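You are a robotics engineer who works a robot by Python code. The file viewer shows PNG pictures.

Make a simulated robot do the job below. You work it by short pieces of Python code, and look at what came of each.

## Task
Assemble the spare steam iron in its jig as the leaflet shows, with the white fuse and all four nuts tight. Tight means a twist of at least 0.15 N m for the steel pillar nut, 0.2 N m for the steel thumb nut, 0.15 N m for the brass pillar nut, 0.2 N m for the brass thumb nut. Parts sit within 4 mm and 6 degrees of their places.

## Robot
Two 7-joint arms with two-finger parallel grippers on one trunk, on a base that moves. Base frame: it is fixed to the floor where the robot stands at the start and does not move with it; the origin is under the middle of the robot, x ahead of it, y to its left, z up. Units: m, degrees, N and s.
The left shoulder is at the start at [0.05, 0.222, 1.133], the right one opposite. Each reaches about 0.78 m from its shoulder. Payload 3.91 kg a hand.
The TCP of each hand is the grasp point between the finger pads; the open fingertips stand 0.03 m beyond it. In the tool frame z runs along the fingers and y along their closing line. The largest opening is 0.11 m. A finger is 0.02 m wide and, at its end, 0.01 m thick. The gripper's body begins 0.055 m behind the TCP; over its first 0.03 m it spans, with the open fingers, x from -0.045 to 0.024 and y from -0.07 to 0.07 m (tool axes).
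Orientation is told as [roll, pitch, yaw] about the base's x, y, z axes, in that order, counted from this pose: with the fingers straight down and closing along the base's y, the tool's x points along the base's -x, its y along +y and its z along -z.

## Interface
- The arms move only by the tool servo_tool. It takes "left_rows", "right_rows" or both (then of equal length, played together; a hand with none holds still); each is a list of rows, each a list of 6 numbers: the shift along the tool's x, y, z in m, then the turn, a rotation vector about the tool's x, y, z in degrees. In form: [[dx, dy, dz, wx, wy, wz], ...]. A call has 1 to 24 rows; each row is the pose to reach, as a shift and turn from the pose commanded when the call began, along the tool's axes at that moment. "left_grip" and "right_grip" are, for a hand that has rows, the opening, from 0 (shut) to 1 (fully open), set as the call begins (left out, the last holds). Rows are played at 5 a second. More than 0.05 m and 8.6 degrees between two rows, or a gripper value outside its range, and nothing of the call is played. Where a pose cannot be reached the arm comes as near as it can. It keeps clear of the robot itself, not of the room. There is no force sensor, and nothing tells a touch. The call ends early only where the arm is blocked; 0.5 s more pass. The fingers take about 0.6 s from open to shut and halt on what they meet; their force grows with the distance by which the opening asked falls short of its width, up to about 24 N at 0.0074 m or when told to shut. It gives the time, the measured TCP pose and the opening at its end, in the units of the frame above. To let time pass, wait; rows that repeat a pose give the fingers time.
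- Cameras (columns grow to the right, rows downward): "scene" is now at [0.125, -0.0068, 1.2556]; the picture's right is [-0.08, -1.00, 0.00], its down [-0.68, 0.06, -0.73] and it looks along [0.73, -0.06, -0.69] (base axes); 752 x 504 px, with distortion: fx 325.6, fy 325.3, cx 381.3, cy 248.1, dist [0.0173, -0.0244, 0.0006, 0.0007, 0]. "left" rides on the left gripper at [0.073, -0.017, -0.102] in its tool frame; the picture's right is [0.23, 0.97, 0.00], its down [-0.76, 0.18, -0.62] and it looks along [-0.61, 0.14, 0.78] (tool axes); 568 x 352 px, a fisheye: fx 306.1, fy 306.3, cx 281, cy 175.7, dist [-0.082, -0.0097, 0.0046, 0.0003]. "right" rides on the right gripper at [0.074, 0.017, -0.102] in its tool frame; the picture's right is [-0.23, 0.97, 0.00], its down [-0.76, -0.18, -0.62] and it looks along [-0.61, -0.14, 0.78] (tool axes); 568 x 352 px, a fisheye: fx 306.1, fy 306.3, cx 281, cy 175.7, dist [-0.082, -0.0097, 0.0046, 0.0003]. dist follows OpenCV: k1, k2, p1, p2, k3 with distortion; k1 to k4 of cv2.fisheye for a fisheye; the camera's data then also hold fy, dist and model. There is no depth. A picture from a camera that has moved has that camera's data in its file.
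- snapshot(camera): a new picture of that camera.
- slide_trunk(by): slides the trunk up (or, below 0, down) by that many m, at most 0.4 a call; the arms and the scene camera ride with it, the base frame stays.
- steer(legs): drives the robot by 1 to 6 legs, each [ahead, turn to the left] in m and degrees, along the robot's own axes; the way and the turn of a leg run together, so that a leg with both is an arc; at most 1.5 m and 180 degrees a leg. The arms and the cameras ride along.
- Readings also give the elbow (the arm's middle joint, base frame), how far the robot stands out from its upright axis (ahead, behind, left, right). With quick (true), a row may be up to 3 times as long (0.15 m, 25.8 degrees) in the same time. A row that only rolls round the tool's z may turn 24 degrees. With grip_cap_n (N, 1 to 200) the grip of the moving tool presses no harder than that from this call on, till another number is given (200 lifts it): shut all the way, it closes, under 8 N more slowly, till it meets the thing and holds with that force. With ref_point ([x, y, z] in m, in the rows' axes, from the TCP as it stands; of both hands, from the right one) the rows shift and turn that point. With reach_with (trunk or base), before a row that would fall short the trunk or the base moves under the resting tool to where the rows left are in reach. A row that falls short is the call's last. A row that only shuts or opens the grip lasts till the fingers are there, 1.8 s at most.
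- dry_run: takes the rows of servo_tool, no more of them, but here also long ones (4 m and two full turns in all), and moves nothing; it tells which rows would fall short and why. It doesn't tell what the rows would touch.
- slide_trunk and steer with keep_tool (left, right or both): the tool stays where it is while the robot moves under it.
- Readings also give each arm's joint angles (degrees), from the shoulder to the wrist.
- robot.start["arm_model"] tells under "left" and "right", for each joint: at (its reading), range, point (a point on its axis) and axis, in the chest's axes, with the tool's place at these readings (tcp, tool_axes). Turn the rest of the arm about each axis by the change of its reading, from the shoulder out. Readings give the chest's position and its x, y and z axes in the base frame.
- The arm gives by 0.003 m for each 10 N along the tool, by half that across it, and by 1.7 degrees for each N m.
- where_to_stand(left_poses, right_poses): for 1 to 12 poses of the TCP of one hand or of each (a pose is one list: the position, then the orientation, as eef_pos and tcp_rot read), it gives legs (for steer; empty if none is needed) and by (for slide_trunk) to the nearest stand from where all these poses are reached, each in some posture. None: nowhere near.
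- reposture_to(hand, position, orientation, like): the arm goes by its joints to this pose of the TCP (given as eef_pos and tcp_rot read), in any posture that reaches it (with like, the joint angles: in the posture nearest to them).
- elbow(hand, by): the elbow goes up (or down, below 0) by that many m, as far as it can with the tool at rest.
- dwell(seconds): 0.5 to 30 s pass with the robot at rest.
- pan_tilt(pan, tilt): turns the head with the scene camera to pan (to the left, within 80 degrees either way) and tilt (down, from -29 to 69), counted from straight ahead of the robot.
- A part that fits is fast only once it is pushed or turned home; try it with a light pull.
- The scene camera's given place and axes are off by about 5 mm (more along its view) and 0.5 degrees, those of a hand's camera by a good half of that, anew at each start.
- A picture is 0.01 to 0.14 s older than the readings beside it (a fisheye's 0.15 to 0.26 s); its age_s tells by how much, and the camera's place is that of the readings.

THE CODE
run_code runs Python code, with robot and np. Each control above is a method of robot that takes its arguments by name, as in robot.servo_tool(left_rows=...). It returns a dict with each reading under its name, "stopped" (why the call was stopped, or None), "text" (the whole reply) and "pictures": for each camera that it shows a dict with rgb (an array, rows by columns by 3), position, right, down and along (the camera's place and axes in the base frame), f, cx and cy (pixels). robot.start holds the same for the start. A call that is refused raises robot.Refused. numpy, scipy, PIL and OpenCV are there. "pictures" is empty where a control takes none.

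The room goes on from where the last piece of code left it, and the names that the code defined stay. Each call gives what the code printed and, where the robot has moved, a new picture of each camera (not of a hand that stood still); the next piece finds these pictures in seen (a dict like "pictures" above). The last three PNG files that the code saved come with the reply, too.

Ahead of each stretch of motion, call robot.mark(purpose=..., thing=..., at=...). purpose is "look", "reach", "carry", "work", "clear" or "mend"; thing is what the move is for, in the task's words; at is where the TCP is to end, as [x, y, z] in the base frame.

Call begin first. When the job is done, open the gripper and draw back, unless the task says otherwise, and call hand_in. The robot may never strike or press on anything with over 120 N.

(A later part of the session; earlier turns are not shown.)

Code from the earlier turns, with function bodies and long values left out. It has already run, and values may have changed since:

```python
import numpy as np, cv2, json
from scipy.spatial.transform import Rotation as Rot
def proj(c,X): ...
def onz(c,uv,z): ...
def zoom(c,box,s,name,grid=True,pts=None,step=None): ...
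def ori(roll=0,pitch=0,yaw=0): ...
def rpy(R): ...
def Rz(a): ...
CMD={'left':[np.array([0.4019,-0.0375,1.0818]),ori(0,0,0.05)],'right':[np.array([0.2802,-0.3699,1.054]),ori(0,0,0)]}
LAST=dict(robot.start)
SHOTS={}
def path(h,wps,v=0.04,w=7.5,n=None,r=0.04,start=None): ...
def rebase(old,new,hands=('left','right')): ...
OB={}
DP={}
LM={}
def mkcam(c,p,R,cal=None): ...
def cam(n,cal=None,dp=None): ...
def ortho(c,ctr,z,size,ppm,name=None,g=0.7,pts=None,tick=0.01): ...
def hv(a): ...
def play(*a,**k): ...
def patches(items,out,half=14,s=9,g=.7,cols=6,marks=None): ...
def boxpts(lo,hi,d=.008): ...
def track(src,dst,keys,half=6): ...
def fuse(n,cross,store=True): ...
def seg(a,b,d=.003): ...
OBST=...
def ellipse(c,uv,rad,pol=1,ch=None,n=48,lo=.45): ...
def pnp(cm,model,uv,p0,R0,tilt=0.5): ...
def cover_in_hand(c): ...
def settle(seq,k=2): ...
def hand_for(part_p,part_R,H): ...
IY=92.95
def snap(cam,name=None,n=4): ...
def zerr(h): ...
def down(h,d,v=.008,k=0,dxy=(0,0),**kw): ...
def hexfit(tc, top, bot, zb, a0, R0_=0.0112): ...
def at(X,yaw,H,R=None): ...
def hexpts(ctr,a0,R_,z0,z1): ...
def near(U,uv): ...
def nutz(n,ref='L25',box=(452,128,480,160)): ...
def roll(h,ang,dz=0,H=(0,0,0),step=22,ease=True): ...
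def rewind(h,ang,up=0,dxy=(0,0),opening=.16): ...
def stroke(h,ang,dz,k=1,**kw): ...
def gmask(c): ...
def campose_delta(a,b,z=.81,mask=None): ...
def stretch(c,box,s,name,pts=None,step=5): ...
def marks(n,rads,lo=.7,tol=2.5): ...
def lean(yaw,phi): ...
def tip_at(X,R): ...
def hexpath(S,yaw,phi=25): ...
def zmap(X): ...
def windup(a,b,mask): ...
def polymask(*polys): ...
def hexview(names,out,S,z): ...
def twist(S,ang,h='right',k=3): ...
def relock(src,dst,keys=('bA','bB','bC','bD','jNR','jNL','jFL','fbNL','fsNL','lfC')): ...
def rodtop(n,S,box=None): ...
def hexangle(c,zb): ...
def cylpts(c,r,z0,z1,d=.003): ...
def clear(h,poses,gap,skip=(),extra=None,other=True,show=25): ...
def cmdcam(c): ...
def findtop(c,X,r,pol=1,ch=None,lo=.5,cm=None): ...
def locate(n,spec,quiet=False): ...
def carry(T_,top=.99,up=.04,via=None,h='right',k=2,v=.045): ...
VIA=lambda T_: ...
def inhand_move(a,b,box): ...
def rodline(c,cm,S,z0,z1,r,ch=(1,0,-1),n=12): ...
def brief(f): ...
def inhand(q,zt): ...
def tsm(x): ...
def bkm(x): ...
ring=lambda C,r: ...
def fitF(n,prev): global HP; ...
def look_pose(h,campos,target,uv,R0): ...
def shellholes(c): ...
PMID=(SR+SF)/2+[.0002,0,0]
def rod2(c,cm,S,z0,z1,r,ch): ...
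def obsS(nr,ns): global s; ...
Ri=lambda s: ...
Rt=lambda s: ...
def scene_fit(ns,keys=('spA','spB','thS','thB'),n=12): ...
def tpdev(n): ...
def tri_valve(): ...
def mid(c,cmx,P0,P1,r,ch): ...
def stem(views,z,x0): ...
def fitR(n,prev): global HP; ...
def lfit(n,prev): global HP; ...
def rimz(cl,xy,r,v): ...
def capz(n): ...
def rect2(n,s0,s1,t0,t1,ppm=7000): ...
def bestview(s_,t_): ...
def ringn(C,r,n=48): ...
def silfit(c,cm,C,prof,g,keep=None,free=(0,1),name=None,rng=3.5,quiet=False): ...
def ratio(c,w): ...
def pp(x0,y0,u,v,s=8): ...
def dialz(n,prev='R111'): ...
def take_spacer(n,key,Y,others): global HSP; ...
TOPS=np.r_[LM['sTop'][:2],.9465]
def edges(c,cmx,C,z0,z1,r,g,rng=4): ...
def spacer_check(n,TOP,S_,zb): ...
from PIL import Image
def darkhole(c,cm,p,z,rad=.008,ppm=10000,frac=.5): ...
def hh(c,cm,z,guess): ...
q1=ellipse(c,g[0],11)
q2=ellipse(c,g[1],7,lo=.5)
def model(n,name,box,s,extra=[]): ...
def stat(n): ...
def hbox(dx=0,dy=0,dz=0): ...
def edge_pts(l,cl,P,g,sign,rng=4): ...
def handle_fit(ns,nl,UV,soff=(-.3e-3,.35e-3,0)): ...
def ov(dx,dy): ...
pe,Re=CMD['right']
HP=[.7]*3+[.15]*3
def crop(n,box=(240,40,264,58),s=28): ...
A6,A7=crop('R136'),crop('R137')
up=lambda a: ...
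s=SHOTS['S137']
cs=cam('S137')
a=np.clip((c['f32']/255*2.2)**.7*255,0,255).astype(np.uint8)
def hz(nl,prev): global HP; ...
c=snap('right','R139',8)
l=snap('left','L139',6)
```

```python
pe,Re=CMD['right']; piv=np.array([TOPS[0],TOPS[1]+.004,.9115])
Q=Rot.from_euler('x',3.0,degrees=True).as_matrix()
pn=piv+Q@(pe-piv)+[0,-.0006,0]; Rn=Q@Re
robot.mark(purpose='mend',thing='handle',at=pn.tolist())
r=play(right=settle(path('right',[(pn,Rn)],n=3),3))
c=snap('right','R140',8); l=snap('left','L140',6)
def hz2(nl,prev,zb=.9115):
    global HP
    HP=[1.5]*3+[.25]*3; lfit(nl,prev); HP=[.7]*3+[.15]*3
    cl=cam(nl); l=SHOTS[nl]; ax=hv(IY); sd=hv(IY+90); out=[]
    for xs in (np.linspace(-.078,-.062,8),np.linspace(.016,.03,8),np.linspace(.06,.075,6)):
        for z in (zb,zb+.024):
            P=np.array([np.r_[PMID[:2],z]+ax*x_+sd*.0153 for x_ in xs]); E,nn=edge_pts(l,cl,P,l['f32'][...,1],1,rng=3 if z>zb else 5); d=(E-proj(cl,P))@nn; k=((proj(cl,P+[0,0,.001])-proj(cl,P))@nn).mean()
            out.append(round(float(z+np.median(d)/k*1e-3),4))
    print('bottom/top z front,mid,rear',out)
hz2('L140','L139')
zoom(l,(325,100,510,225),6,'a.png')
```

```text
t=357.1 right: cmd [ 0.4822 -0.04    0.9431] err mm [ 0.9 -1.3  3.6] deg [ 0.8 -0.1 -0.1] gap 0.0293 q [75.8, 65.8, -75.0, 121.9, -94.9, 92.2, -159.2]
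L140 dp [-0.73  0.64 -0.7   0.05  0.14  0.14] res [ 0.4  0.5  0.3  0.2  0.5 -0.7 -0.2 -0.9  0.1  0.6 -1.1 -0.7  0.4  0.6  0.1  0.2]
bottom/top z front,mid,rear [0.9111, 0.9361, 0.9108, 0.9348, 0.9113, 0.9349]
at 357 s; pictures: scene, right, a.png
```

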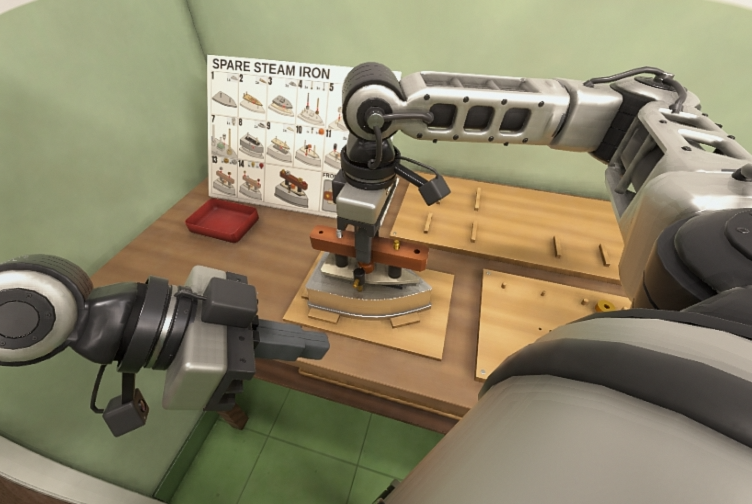

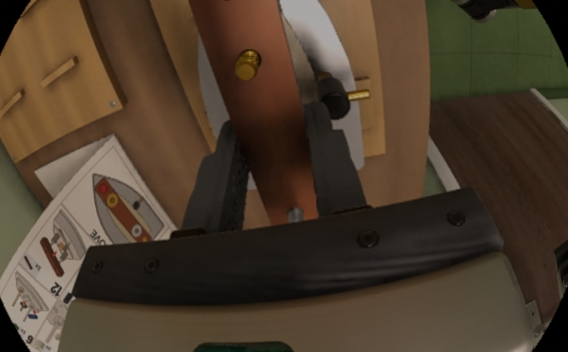

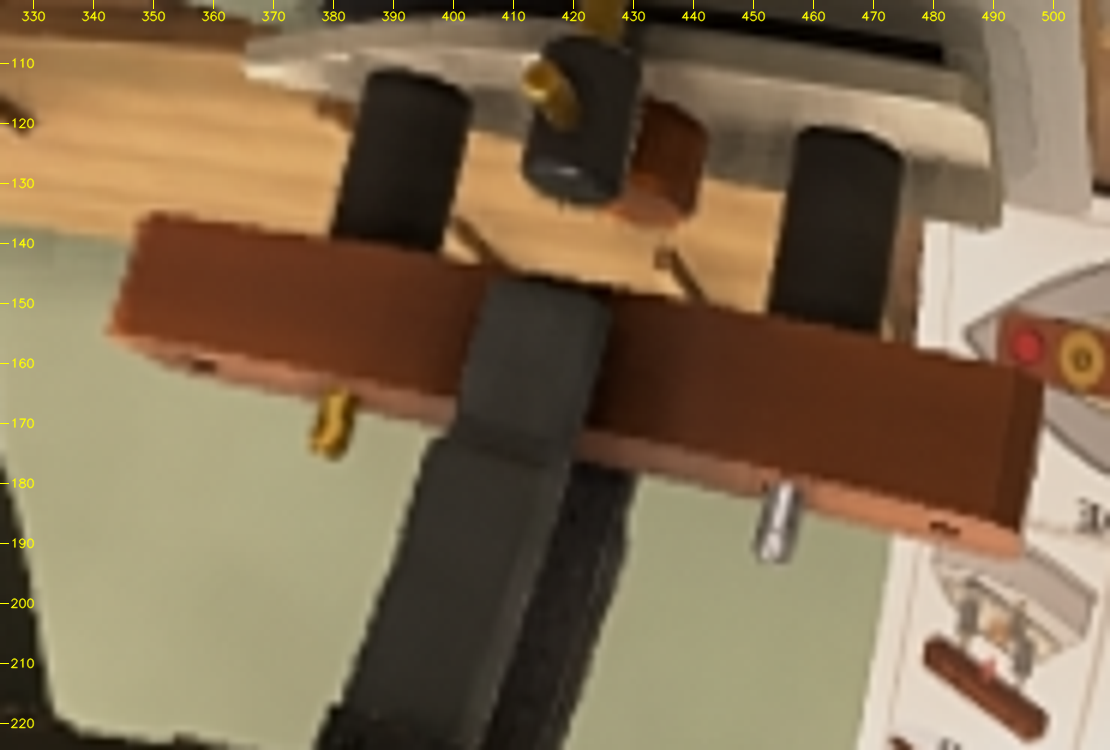

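```python
pe,Re=CMD['right']
robot.mark(purpose='clear',thing='handle',at=[pe[0],pe[1],0.998])
seq=[(pe,Re)]+path('right',[(pe+[0,0,.03],ori(0,0,92.9)),(np.array([pe[0],pe[1]-.012,.998]),ori(0,0,88))],v=.03,r=.015)
r=play(right=seq,rg=.40)
l=snap('left','L141',6); hz2('L141','L140')
old=(0.0684,-0.225,np.degrees(np.arctan2(r['chest axes'][0][1],r['chest axes'][0][0]))); print(old,r['chest position'],r['right_eef_pos'],r['right_tcp_rot'])
robot.mark(purpose='reach',thing='steel thumb nut',at=[0.52,-0.21,0.998])
r=robot.steer(legs=[[0,-20.5]],keep_tool='left'); print(r['text']); LAST.update(r)
new=(0.0684,-0.225,np.degrees(np.arctan2(r['chest axes'][0][1],r['chest axes'][0][0])))
rebase(old,new,('right',)); print(CMD['right'][0],rpy(CMD['right'][1]))
s=snap('scene','S142',10); l=snap('left','L142',8); c=snap('right','R142',6)
zoom(s,(170,215,350,365),6,'a.png')
```

```text
t=358.8 right: cmd [ 0.4822 -0.052   0.998 ] err mm [ 1.9 -1.6  1.5] deg [ 0.5 -0.1 -0. ] gap 0.0441 q [81.8, 66.0, -70.6, 122.3, -86.7, 101.5, -153.7]
L141 dp [-0.6   0.61 -0.76  0.04  0.15  0.14] res [ 0.4  0.5  0.3  0.3  0.6 -0.8 -0.2 -0.9 -0.1  0.5 -1.2 -0.7  0.3  0.5  0.3  0.3]
bottom/top z front,mid,rear [0.9107, 0.9356, 0.9106, 0.9348, 0.9113, 0.9351]
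(0.0684, -0.225, np.float64(58.35233497472934)) [0.0685, -0.2242, 1.1434] [0.4841, -0.0536, 0.9995] [-0.1, -0.5, 88.0]
time: 362.7
left_eef_pos: [0.2891, -0.0406, 0.9769]
left_tcp_rot: [-12.1, -51.0, -41.1]
left_finger_gap: 0.0
left_joint angles: [102.4, 48.9, -114.3, 135.3, 103.0, -23.1, -12.3]
left_elbow: [0.0028, 0.2762, 1.1744]
right_eef_pos: [0.5169, -0.2109, 1.0001]
right_tcp_rot: [0.2, -0.3, 67.2]
right_finger_gap: 0.0441
right_joint angles: [84.5, 66.2, -73.0, 121.9, -85.5, 100.9, -153.6]
right_elbow: [0.5139, -0.4957, 1.1315]
trunk travel left (down, up): [-0.381, 0.102]
robot x, y, heading: [0.071, -0.2258, 37.9]
stands out: [0.412, 0.293, 0.502, 0.553]
chest position: [0.0683, -0.2247, 1.1381]
chest axes: [[0.7908, 0.6121, -0.0001], [-0.6121, 0.7908, 0.0002], [0.0002, -0.0001, 1.0]]
head pan, tilt: [-40.0, 45.1]
[ 0.5166 -0.2087  0.998 ] [ 0.      0.     67.3885]
at 363 s; pictures: scene, right, a.png
```

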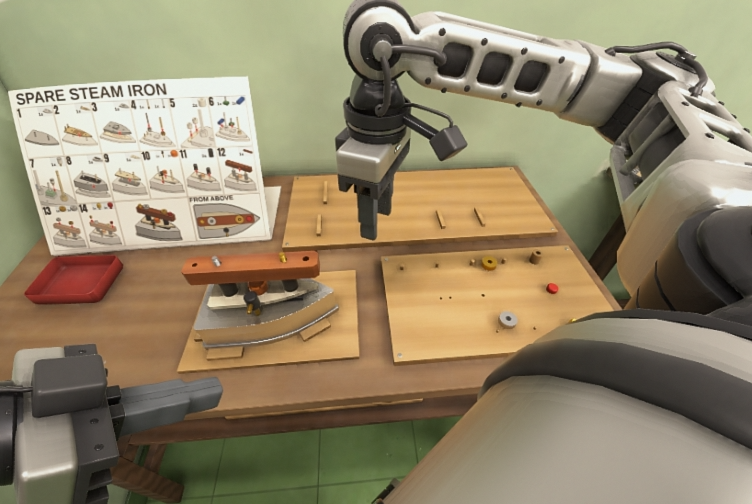

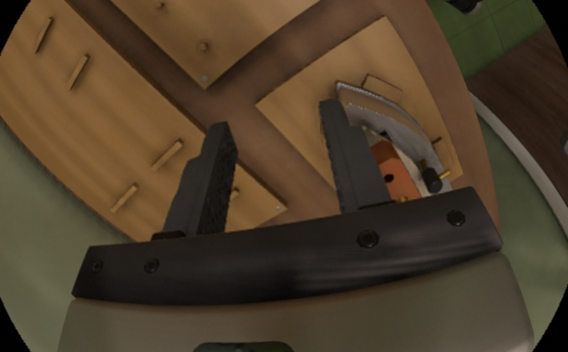

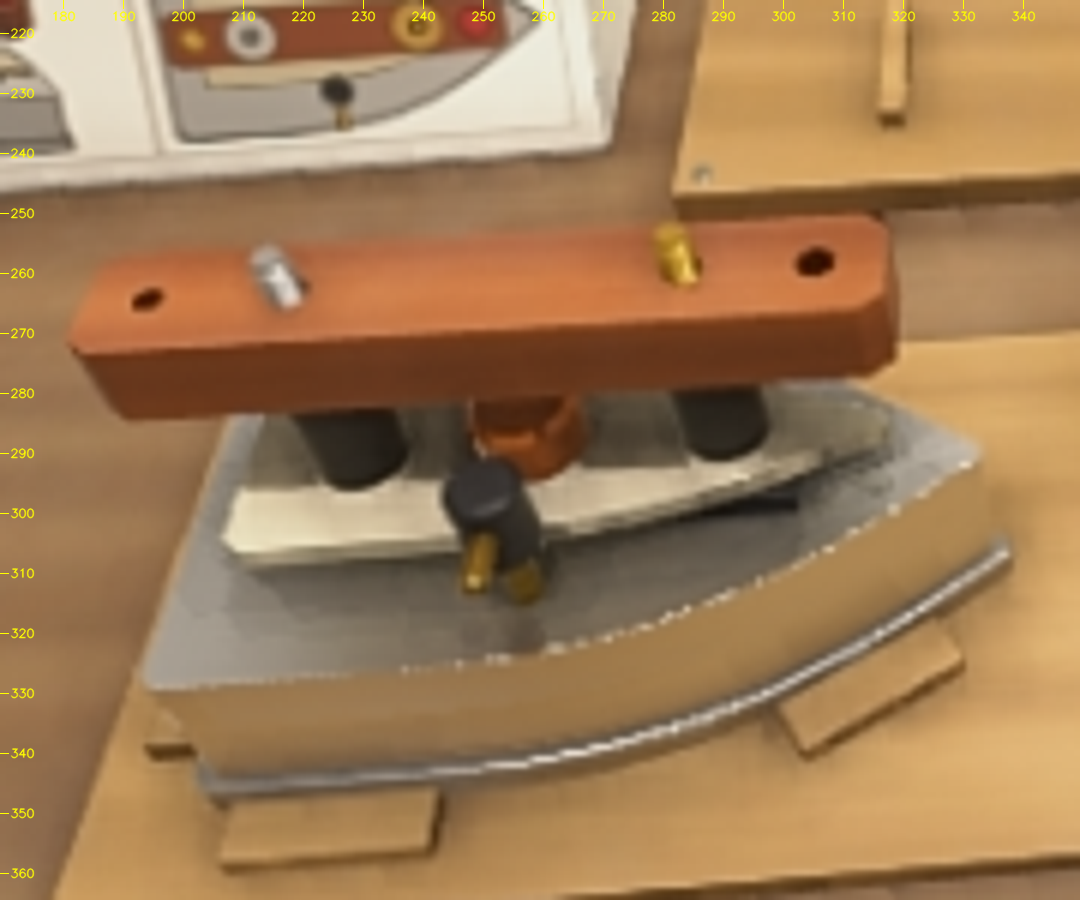

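```python
ST=new
s,cs=scene_fit('S143')
ortho(cs,(0.51,-0.43),.8125,(.21,.26),4200,'a.png');
HP=[1.5]*3+[.25]*3; lfit('L142','L131'); HP=[.7]*3+[.15]*3
# stored close views of the two thumb nuts
best=[]
for n in SHOTS:
    if n[0]!='R': continue
    try:
        cm=cam(n)
        for k in('thS','thB','lamp','red'):
            u=proj(cm,LM[k]); d=np.linalg.norm(LM[k]-cm['position'])
            if 30<u[0]<540 and 20<u[1]<200 and (LM[k]-cm['position'])@cm['along']>0: best.append((k,round(d,3),n,np.round(u).tolist()))
    except Exception: pass
for k in('thS','thB','lamp','red'): print(sorted([b for b in best if b[0]==k])[:7])
```

```text
lost bA 0.95
lost bB 0.8
lost bD 0.95
S143 dp [ 0.41 -0.1   0.25  0.03 -0.03 -0.01] res [  1.2 -17.9  -1.1  12.6   0.3   0.7   0.3   0.8  -0.4   1.   -0.1   1.1   0.2   0.6  -0.2   1. ]
L142 dp [-0.76 -0.14 -1.08 -0.11  0.15  0.14] res [ 0.4  0.1  0.3  0.4  0.3 -1.1 -0.1 -1.   0.6  1.1 -0.8 -0.6  0.3  0.4 -0.6  0.5]
[('thS', np.float64(0.139), 'R71', [203.0, 30.0]), ('thS', np.float64(0.139), 'R72', [204.0, 29.0]), ('thS', np.float64(0.142), 'R67', [128.0, 113.0]), ('thS', np.float64(0.143), 'R68', [125.0, 116.0]), ('thS', np.float64(0.228), 'R48', [161.0, 181.0]), ('thS', np.float64(0.253), 'R22', [35.0, 48.0]), ('thS', np.float64(0.253), 'R23', [35.0, 48.0])]
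[('thB', np.float64(0.12), 'R68', [395.0, 36.0]), ('thB', np.float64(0.121), 'R67', [401.0, 39.0]), ('thB', np.float64(0.187), 'R94', [422.0, 71.0]), ('thB', np.float64(0.187), 'R95', [422.0, 71.0]), ('thB', np.float64(0.188), 'R49', [332.0, 190.0]), ('thB', np.float64(0.188), 'R50', [333.0, 190.0]), ('thB', np.float64(0.204), 'R48', [326.0, 159.0])]
[('lamp', np.float64(0.155), 'R59', [102.0, 119.0]), ('lamp', np.float64(0.168), 'R58', [116.0, 90.0]), ('lamp', np.float64(0.196), 'R72', [56.0, 78.0]), ('lamp', np.float64(0.197), 'R71', [56.0, 79.0]), ('lamp', np.float64(0.335), 'R36', [54.0, 53.0]), ('lamp', np.float64(0.44), 'R0', [204.0, 176.0])]
[('red', np.float64(0.125), 'R59', [229.0, 70.0]), ('red', np.float64(0.141), 'R58', [235.0, 44.0]), ('red', np.float64(0.188), 'R68', [309.0, 185.0]), ('red', np.float64(0.189), 'R67', [309.0, 185.0]), ('red', np.float64(0.201), 'R71', [94.0, 175.0]), ('red', np.float64(0.201), 'R72', [94.0, 175.0]), ('red', np.float64(0.28), 'R37', [52.0, 133.0])]
at 363 s; pictures: a.png
```

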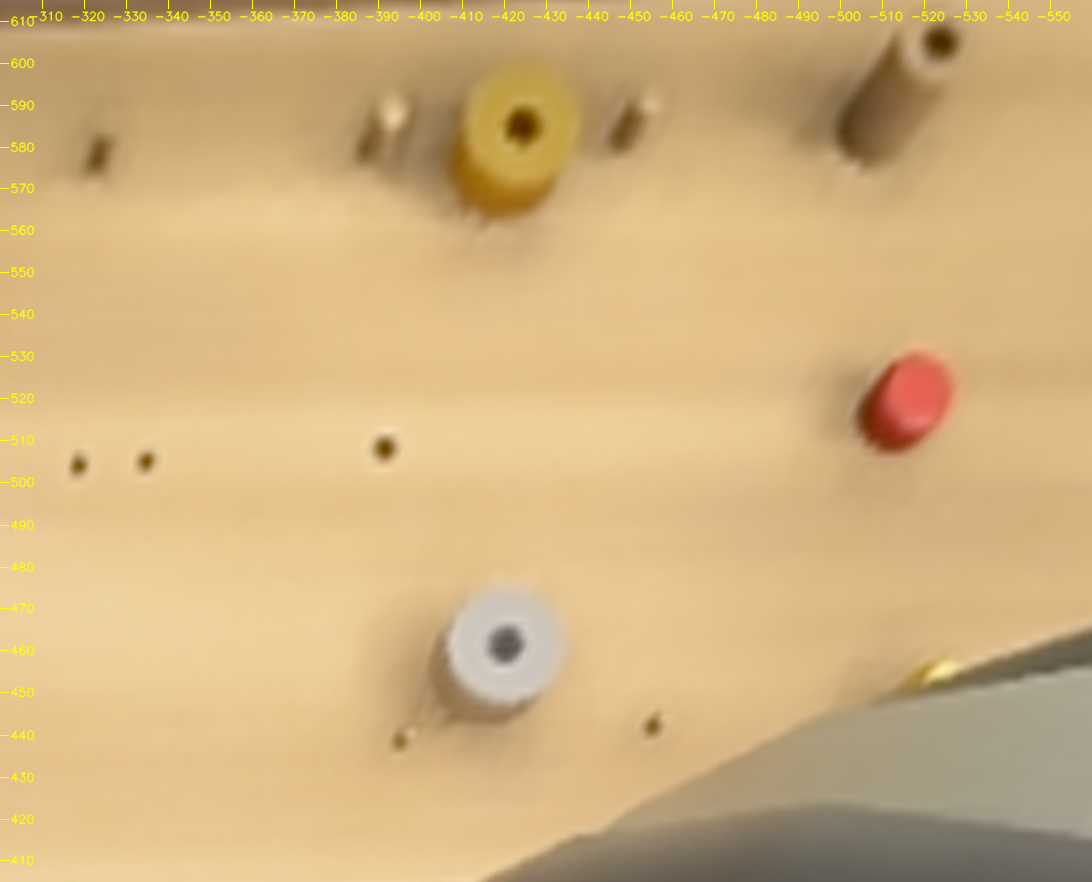

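```python
for k in ('spA','spB'): OB.pop(('S143',k),None)
fuse('S143',[])
def multi(items,out,half=45,s=5,g=.7,cols=2): patches(items,out,half=half,s=s,g=g,cols=cols)
multi([('R67',LM['thS']),('R48',LM['thS']),('R67',LM['thB']),('R94',LM['thB'])],'a.png',half=56,s=5)
multi([('R59',LM['lamp']),('R71',LM['lamp']),('R59',LM['red']),('R68',LM['red'])],'b.png',half=36,s=7)
```

```text
S143 dp [-0.02  0.06  0.05  0.01 -0.01 -0.01] res [ 0.1 -0.1  0.2  0.1 -0.4  0.1  0.   0.1  0.2 -0.3 -0.2  0. ]
at 363 s; pictures: a.png, b.png
```

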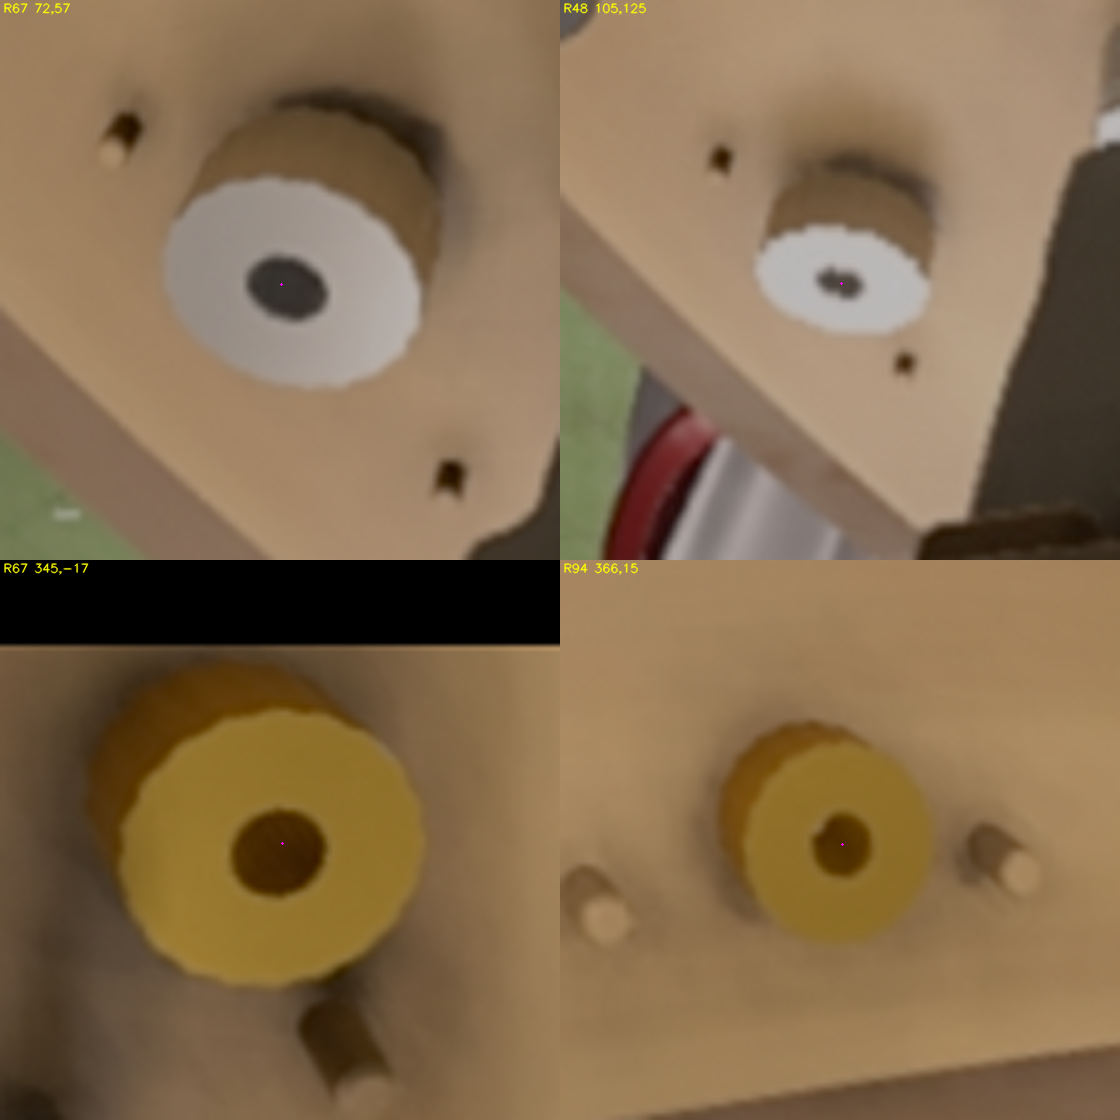

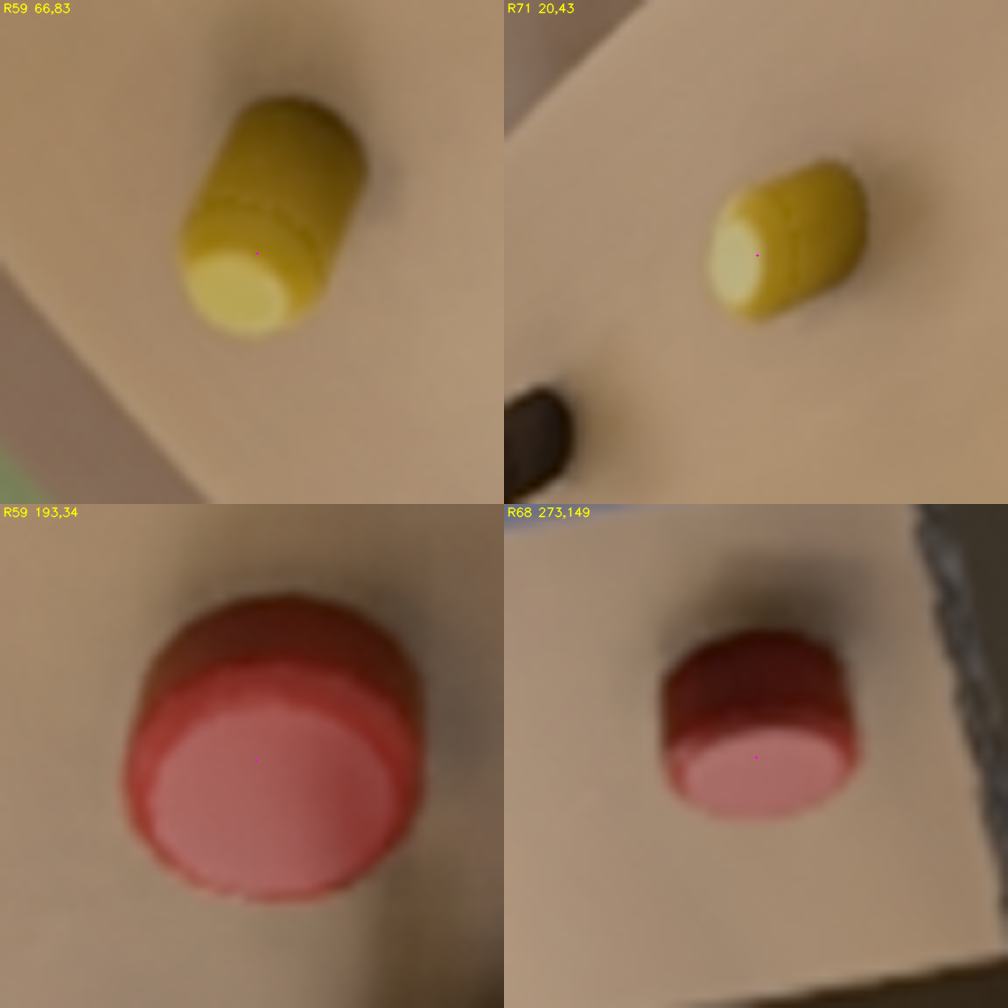

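```python
OBST['handle']=boxpts([-.089,-.0155,.9115],[.089,.0155,.9355],.004)@Rz(IY).T+[PMID[0],PMID[1],0]
OBST['pegs']=np.vstack([cylpts((.4385,-.395),.0017,.8123,.817,.001),cylpts((.442,-.4555),.0017,.8123,.817,.001),cylpts((.579,-.3875),.003,.8123,.8255,.0015),cylpts((.582,-.448),.003,.8123,.8255,.0015)])
RN=ori(0,0,-5); T=LM['thS']
E=np.array([T[0],T[1],.875])
seq=path('right',[((0.462,-0.385,0.93),ori(0,0,5)),(E+[0,0,.015],RN),(E,RN)],v=.04,w=7.9,r=.03)
play(right=seq,dry=True); clear('right',seq+[(E-[0,0,.0285],RN)],.044)
robot.mark(purpose='reach',thing='steel thumb nut',at=[T[0],T[1],.8465])
r=play(right=settle(seq,3))
c=snap('right','R144',6); cm=cmdcam(c)
Y,q=findtop(c,T,.0042)
zoom(c,(190,40,380,230),5,'a.png',pts=np.vstack([proj(cm,ringn(Y,.014)),proj(cm,ringn(Y-[0,0,.0143],.014))[::2],[q]]))
```

```text
12 rows; every row is in reach
clearance mm,row {'thS': (8, 12), 'pegs': (5, 12)}
t=365.8 right: cmd [ 0.4518 -0.4136  0.875 ] err mm [-0.8 -1.   0.4] deg [ 0.5  0.1 -0.3] gap 0.0441 q [66.2, 116.2, -92.5, 142.9, -103.1, 66.9, -107.8]
seen [276.9 111.7] off mm [0.76 0.15 0.  ]
at 366 s; pictures: scene, right, a.png
```

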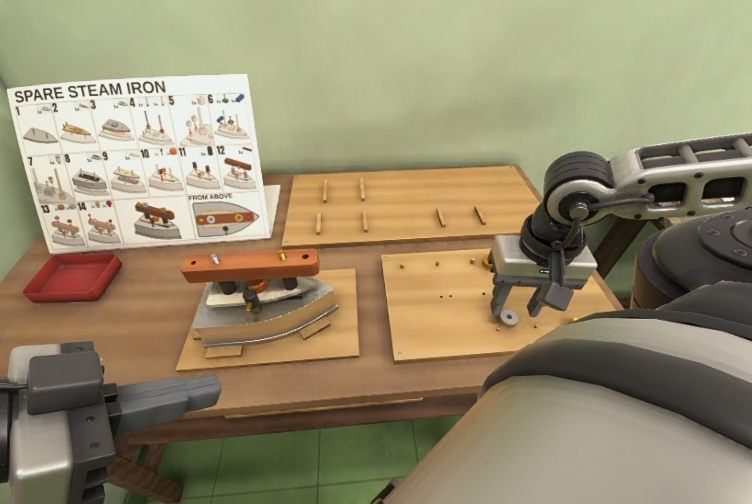

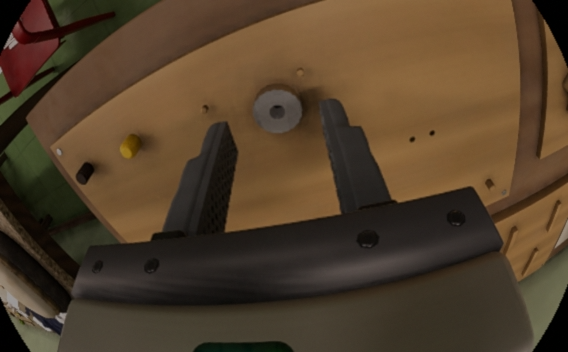

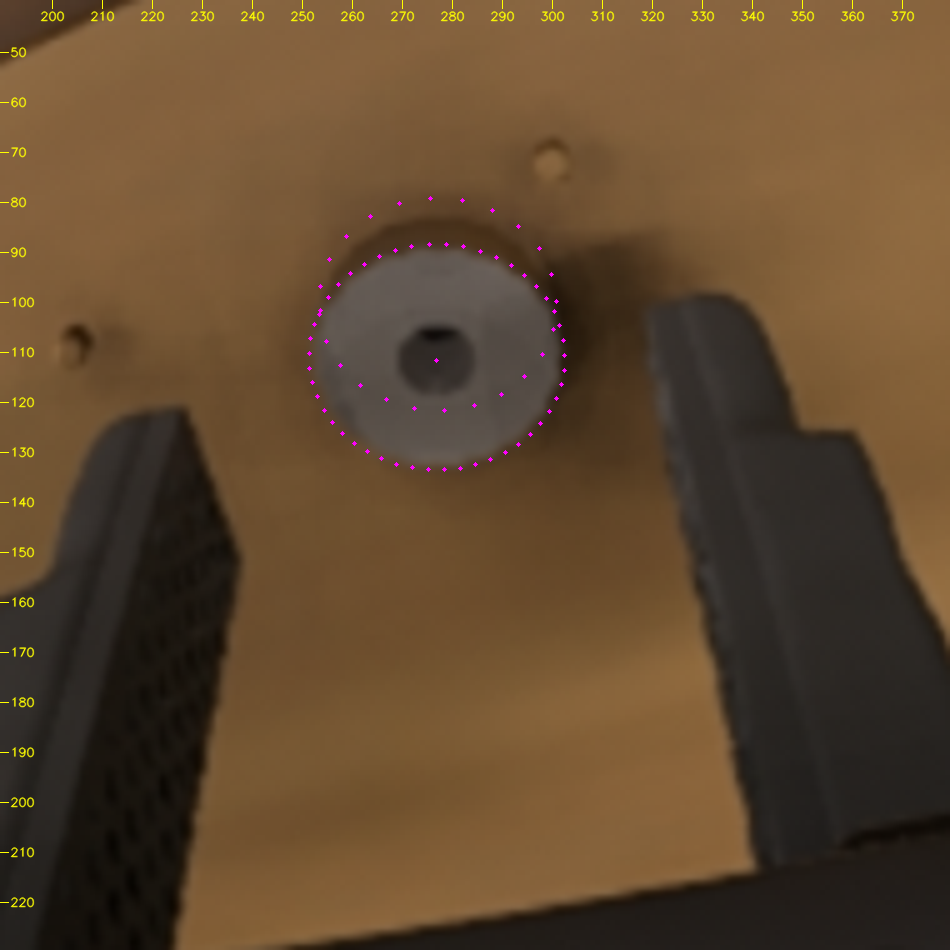

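```python
p,R=CMD['right']; R2=Rot.from_rotvec(np.radians([.35,0,-.1])).as_matrix()@R
cm2=mkcam(c,p,R2); Y=onz(cm2,q,T[2]); print((Y-T)*1e3)
CMD['right']=[p-(Y-T),R2]; print(CMD['right'][0],LAST['right_eef_pos'])
G=np.array([T[0],T[1],.8465])
r=play(right=settle(path('right',[(G,RN)],v=.015),1))
r=play(right=[CMD['right']]*2,rg=0)
c=snap('right','R145',6); cm=cmdcam(c)
Y,q=findtop(c,T,.0042)
p,R=CMD['right']; print(R.T@(Y-p))
zoom(c,(220,70,350,200),7,'a.png',pts=np.vstack([proj(cm,ringn(Y,.0135)),proj(cm,ringn(Y-[0,0,.01],.0135))[::2],[q]]))
```

```text
[0.7564 0.439  0.    ]
[ 0.4511 -0.4141  0.875 ] [0.451, -0.4146, 0.8754]
t=366.8 right: cmd [ 0.4518 -0.4136  0.8465] err mm [ 0.1 -0.6 -0.2] deg [ 0.   0.  -0.3] gap 0.0441 q [63.6, 112.2, -97.1, 140.8, -109.5, 62.6, -104.2]
t=367.6 right: cmd [ 0.4518 -0.4136  0.8465] err mm [ 0.1 -0.6 -0.3] deg [ 0.   0.  -0.3] gap 0.0256 q [63.6, 112.2, -97.1, 140.8, -109.5, 62.6, -104.2]
seen [275.8 138.5] off mm [ 0.41 -0.09  0.  ]
[-0.0004 -0.0001  0.0199]
at 368 s; pictures: scene, right, a.png
```

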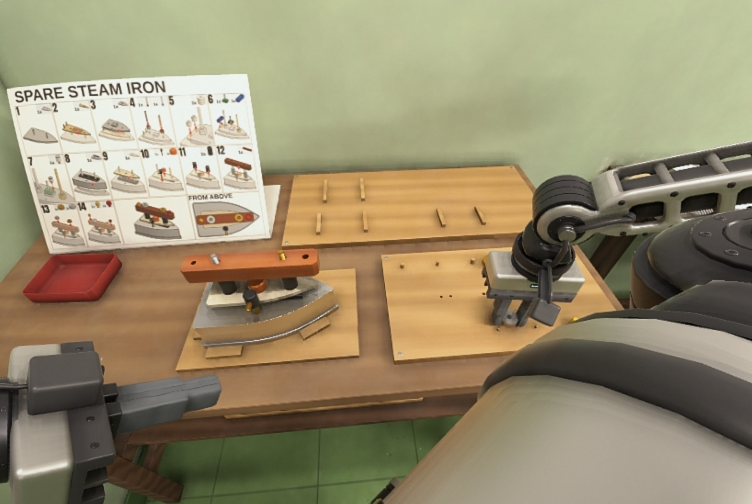

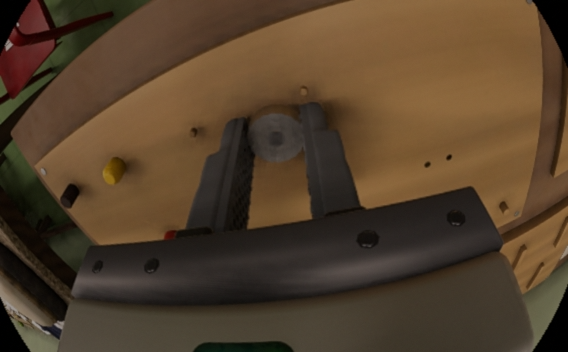

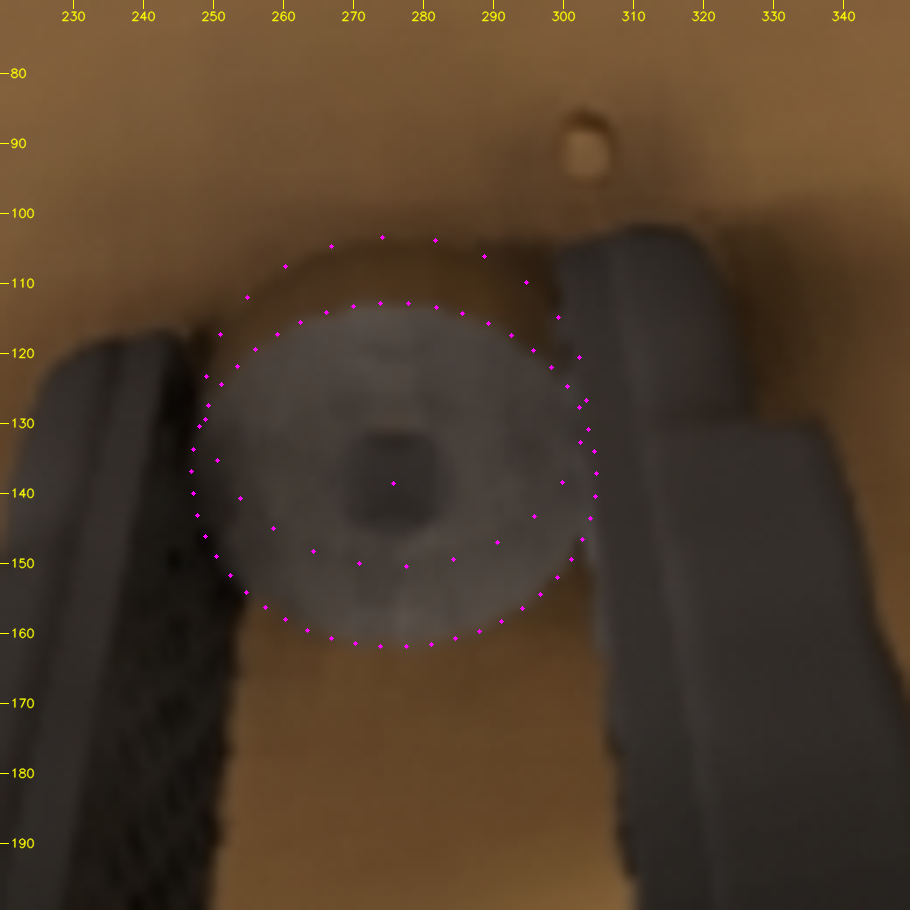

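```python
NT=R.T@(Y-p); NT[:2]=[-.0003,-.0001]; qN=q.copy()
RS=ori(0,0,86)
E=np.array([TOPS[0],TOPS[1],.9847])-RS@np.array([NT[0],NT[1],0])
seq=path('right',[(p+[0,0,.04],R),((0.466,-0.21,0.995),ori(0,0,42)),((0.478,-0.04,1.003),ori(0,0,80)),(E+[0,0,.014],RS),(E,RS)],v=.042,w=7.9,r=.025)
play(right=seq,dry=True); clear('right',seq,.0256,extra=cylpts((0,0),.0135,.02,.0342))
robot.mark(purpose='carry',thing='steel thumb nut',at=E.tolist())
r=play(right=settle(seq,3))
c=snap('right','R146',8); l=snap('left','L146',8); s,cs=scene_fit('S146'); cm=cmdcam(c)
HP=[1.5]*3+[.25]*3; lfit('L146','L142'); HP=[.7]*3+[.15]*3; cl=cam('L146')
p,R=CMD['right']; N0=p+R@NT
mod=np.vstack([ringn(N0,.0135)[::2],ringn(N0-[0,0,.01],.0135)[::2],ringn(TOPS,.00365)[::4]])
zoom(l,(420,165,490,235),13,'a.png',pts=proj(cl,mod)); zoom(s,(175,210,255,280),13,'b.png',pts=proj(cs,mod))
print(ellipse(c,qN,8)-qN)
```

```text
15 rows; right hand would fall short: row 3, 4 (row 3: joint 4 at its end (1 is at the shoulder); short by 0.028 m and 6.0 degrees; another posture of the arm reaches the last pose; with reach_with the robot looks for a place from which the rows are in reach)
clearance mm,row {'pillarS': (5, 14), 'pillarB': (21, 11), 'thS': (0, 0), 'handle': (15, 14), 'pegs': (6, 0)}
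t=368.6 right: cmd [0.4808 0.0036 0.9847] err mm [ -27.  -410.7  -94.4] deg [  0.    0.2 -89.2] gap 0.0256 q [66.0, 115.4, -87.5, 144.0, -99.9, 70.5, -108.5]
lost jNL 0.95
lost bB 0.77
lost bD 0.93
S146 dp [-0.91  0.31  1.87 -0.12 -0.1  -0.13] res [ -1.2 -16.8   0.8  12.1   4.9   2.3   1.   -3.9  -2.    1.2  -0.9   1.3  -0.5   1.1  -2.1   1.6]
L146 dp [-0.58 -0.09 -1.06 -0.12  0.16  0.03] res [ 0.5  0.3  0.2  0.3  0.3 -1.1 -0.1 -0.9 -0.   0.7 -0.7 -0.5  0.2  0.4 -0.3  0.5]
[-0.0323 -0.0598]
at 369 s; pictures: scene, right, a.png, b.png
```

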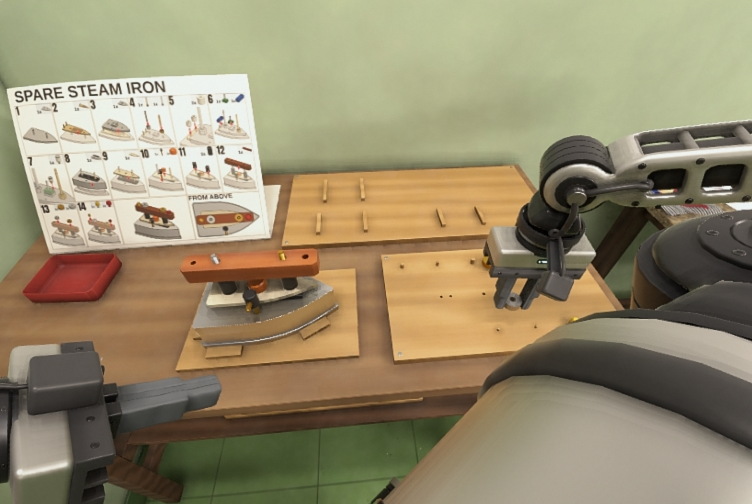

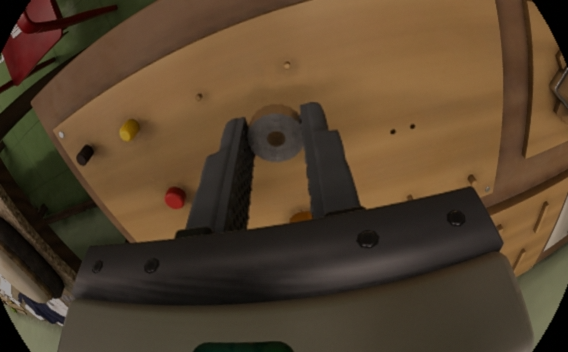

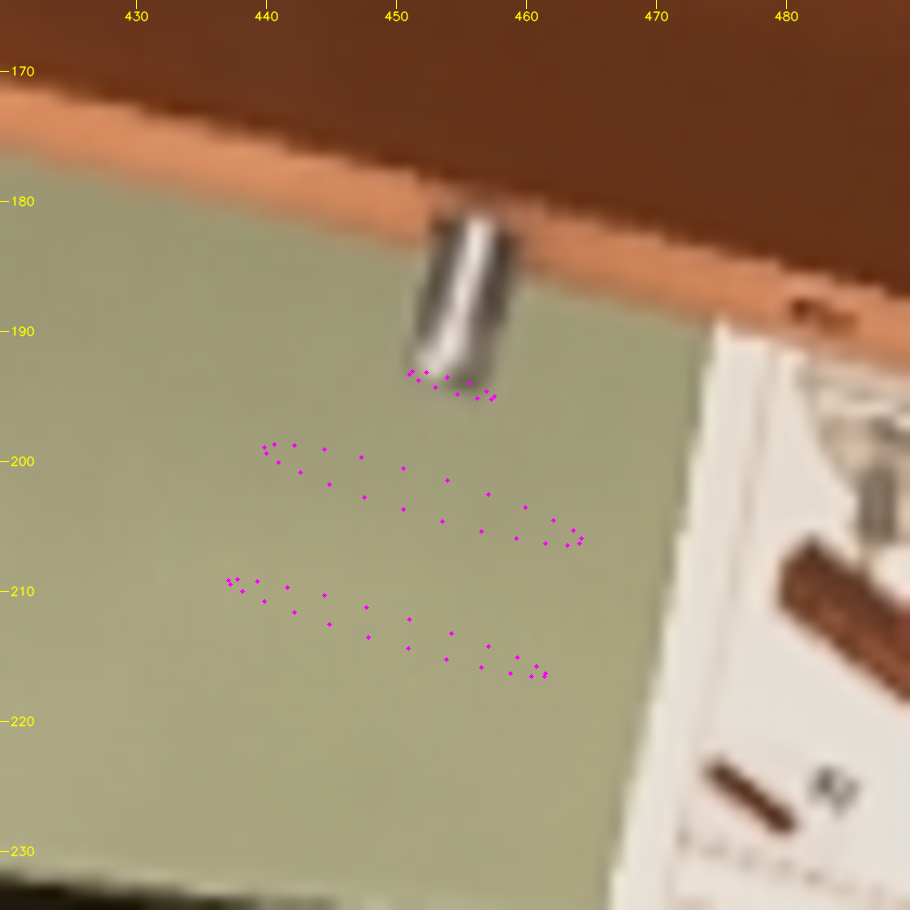

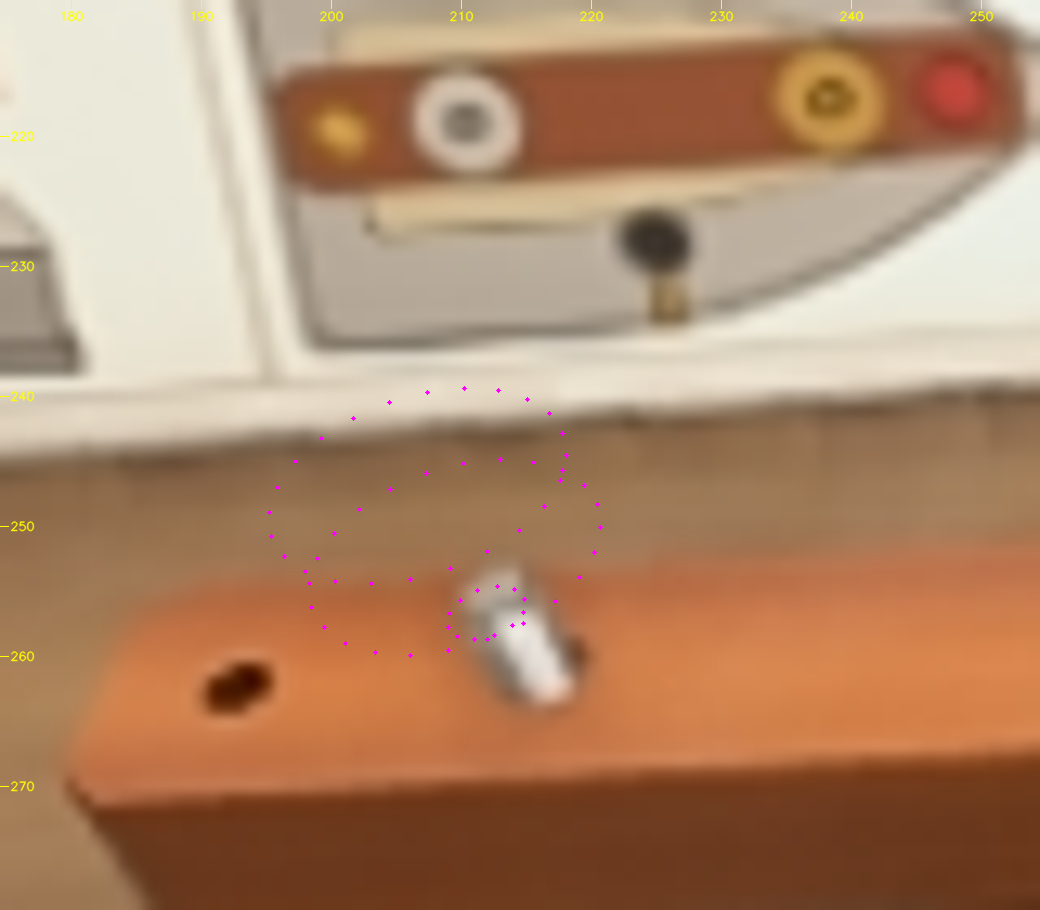

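```python
print(r['text'][:1500])
p=np.array(LAST['right_eef_pos'])-[0,-.0004,0]; R=ori(*LAST['right_tcp_rot']); print(p,rpy(R))
CMD['right']=[p,R]
E=np.array([TOPS[0],TOPS[1],.9847])-RS@np.array([NT[0],NT[1],0])
seq=path('right',[((0.50,-0.33,0.935),ori(0,0,12)),((0.51,-0.20,0.995),ori(0,0,45)),((0.484,-0.04,1.003),ori(0,0,80)),(E+[0,0,.014],RS),(E,RS)],v=.042,w=7.9,r=.025)
play(right=seq,dry=True); clear('right',seq,.0256,extra=cylpts((0,0),.0135,.02,.0342),skip=('thS',))
```

```text
time: 368.6
left_eef_pos: [0.289, -0.0408, 0.977]
left_tcp_rot: [-12.1, -51.0, -41.1]
left_finger_gap: 0.0
left_joint angles: [102.9, 49.0, -113.7, 135.5, 103.8, -23.6, -12.4]
left_elbow: [0.0066, 0.2766, 1.1737]
right_eef_pos: [0.4538, -0.4071, 0.8903]
right_tcp_rot: [0.1, 0.1, -3.2]
right_finger_gap: 0.0256
right_joint angles: [66.0, 115.4, -87.5, 144.0, -99.9, 70.5, -108.5]
right_elbow: [0.3335, -0.6534, 1.1809]
right hand out of reach, approached as far as the arm can: row 3 (row 3: joint 4 at its end (1 is at the shoulder); short by 0.039 m and 8.0 degrees)
right joints allow a turn about the tool's z of: [280.0, -60.0]
trunk travel left (down, up): [-0.377, 0.106]
robot x, y, heading: [0.071, -0.2258, 37.9]
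stands out: [0.352, 0.293, 0.502, 0.56]
chest position: [0.0684, -0.2257, 1.1346]
chest axes: [[0.7908, 0.6121, -0.0001], [-0.6121, 0.7908, 0.0001], [0.0001, -0.0001, 1.0]]
head pan, tilt: [-40.0, 45.1]
[ 0.4538 -0.4067  0.8903] [ 0.1  0.1 -3.2]
14 rows; every row is in reach
clearance mm,row {'pillarS': (5, 13), 'pillarB': (21, 10), 'handle': (15, 13)}
at 369 s; pictures: scene
```

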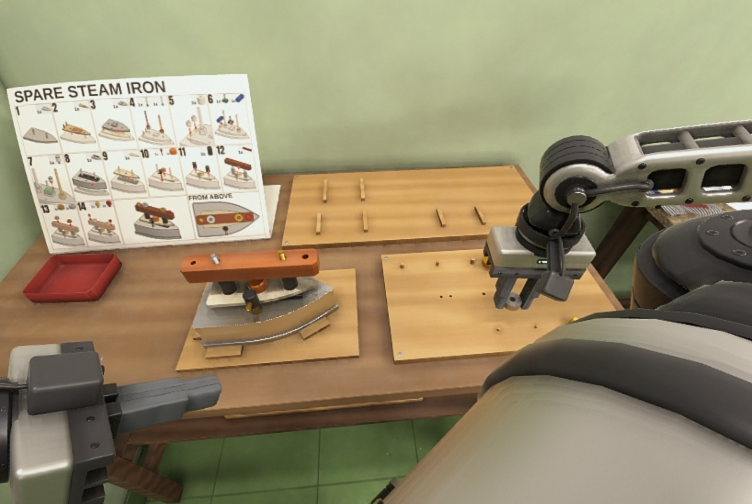

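```python
z0=robot.dry_run(right_rows=[[0,0,0,0,0,0]])['text'][:200]; print(z0)
def go(**k):
    r=play(dry=True,**{h:v for h,v in k.items() if h in('left','right')})
    assert 'every row' in r['text'],'not in reach'
    return play(**k)
assert 'every row' in z0
seq=path('right',[((0.50,-0.33,0.935),ori(0,0,12)),((0.51,-0.20,0.995),ori(0,0,45)),((0.484,-0.04,1.004),ori(0,0,80)),(E+[0,0,.016],RS),(E+[0,0,.002],RS)],v=.042,w=7.9,r=.025)
robot.mark(purpose='carry',thing='steel thumb nut',at=E.tolist())
r=go(right=settle(seq,3))
def scene_fit2(ns,prev='S143',keys=('thB',),n=10):
    s=snap('scene',ns,n); DP[ns]=np.zeros(6)
    track(prev,ns,[k for s_,k in OB if s_==prev and (k[0] in 'jbn' or k in keys)]); fuse(ns,[]); return s,cam(ns)
def look3(i,prevL):
    global HP
    c=snap('right','R%d'%i,8); l=snap('left','L%d'%i,8); s,cs=scene_fit2('S%d'%i); cm=cmdcam(c)
    HP=[1.5]*3+[.25]*3; lfit('L%d'%i,prevL); HP=[.7]*3+[.15]*3
    return c,cm,l,cam('L%d'%i),s,cs
c,cm,l,cl,s,cs=look3(147,'L146')
p,R=CMD['right']; N0=p+R@NT
mod=np.vstack([ringn(N0,.0135)[::2],ringn(N0-[0,0,.01],.0135)[::2],ringn(TOPS,.00365)[::4]])
zoom(l,(420,165,490,235),13,'a.png',pts=proj(cl,mod)); zoom(s,(175,210,255,280),13,'b.png',pts=proj(cs,mod))
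print(ellipse(c,qN,8)-qN)
```

```text
every row is in reach
17 rows; every row is in reach
t=372.0 right: cmd [0.4808 0.0036 0.9867] err mm [-0.   0.9 -1.4] deg [ 0.2 -0.1 -0.1] gap 0.0256 q [88.3, 23.3, -79.7, 89.3, -91.9, 99.5, -162.5]
lost thB 0.9
S147 dp [ 0.03  0.05 -0.06  0.01 -0.   -0.01] res [-0.4 -0.1  0.2  0.1  0.3 -0.3 -0.1  0.3]
L147 dp [-0.78 -0.28 -1.11 -0.08  0.09  0.08] res [ 0.4  0.2  0.2  0.2 -0.1 -0.7 -0.2 -1.   0.5  0.9 -0.6 -0.6  0.2  0.3 -0.4  0.4]
[-0.0145 -0.0083]
at 372 s; pictures: scene, right, a.png, b.png
```

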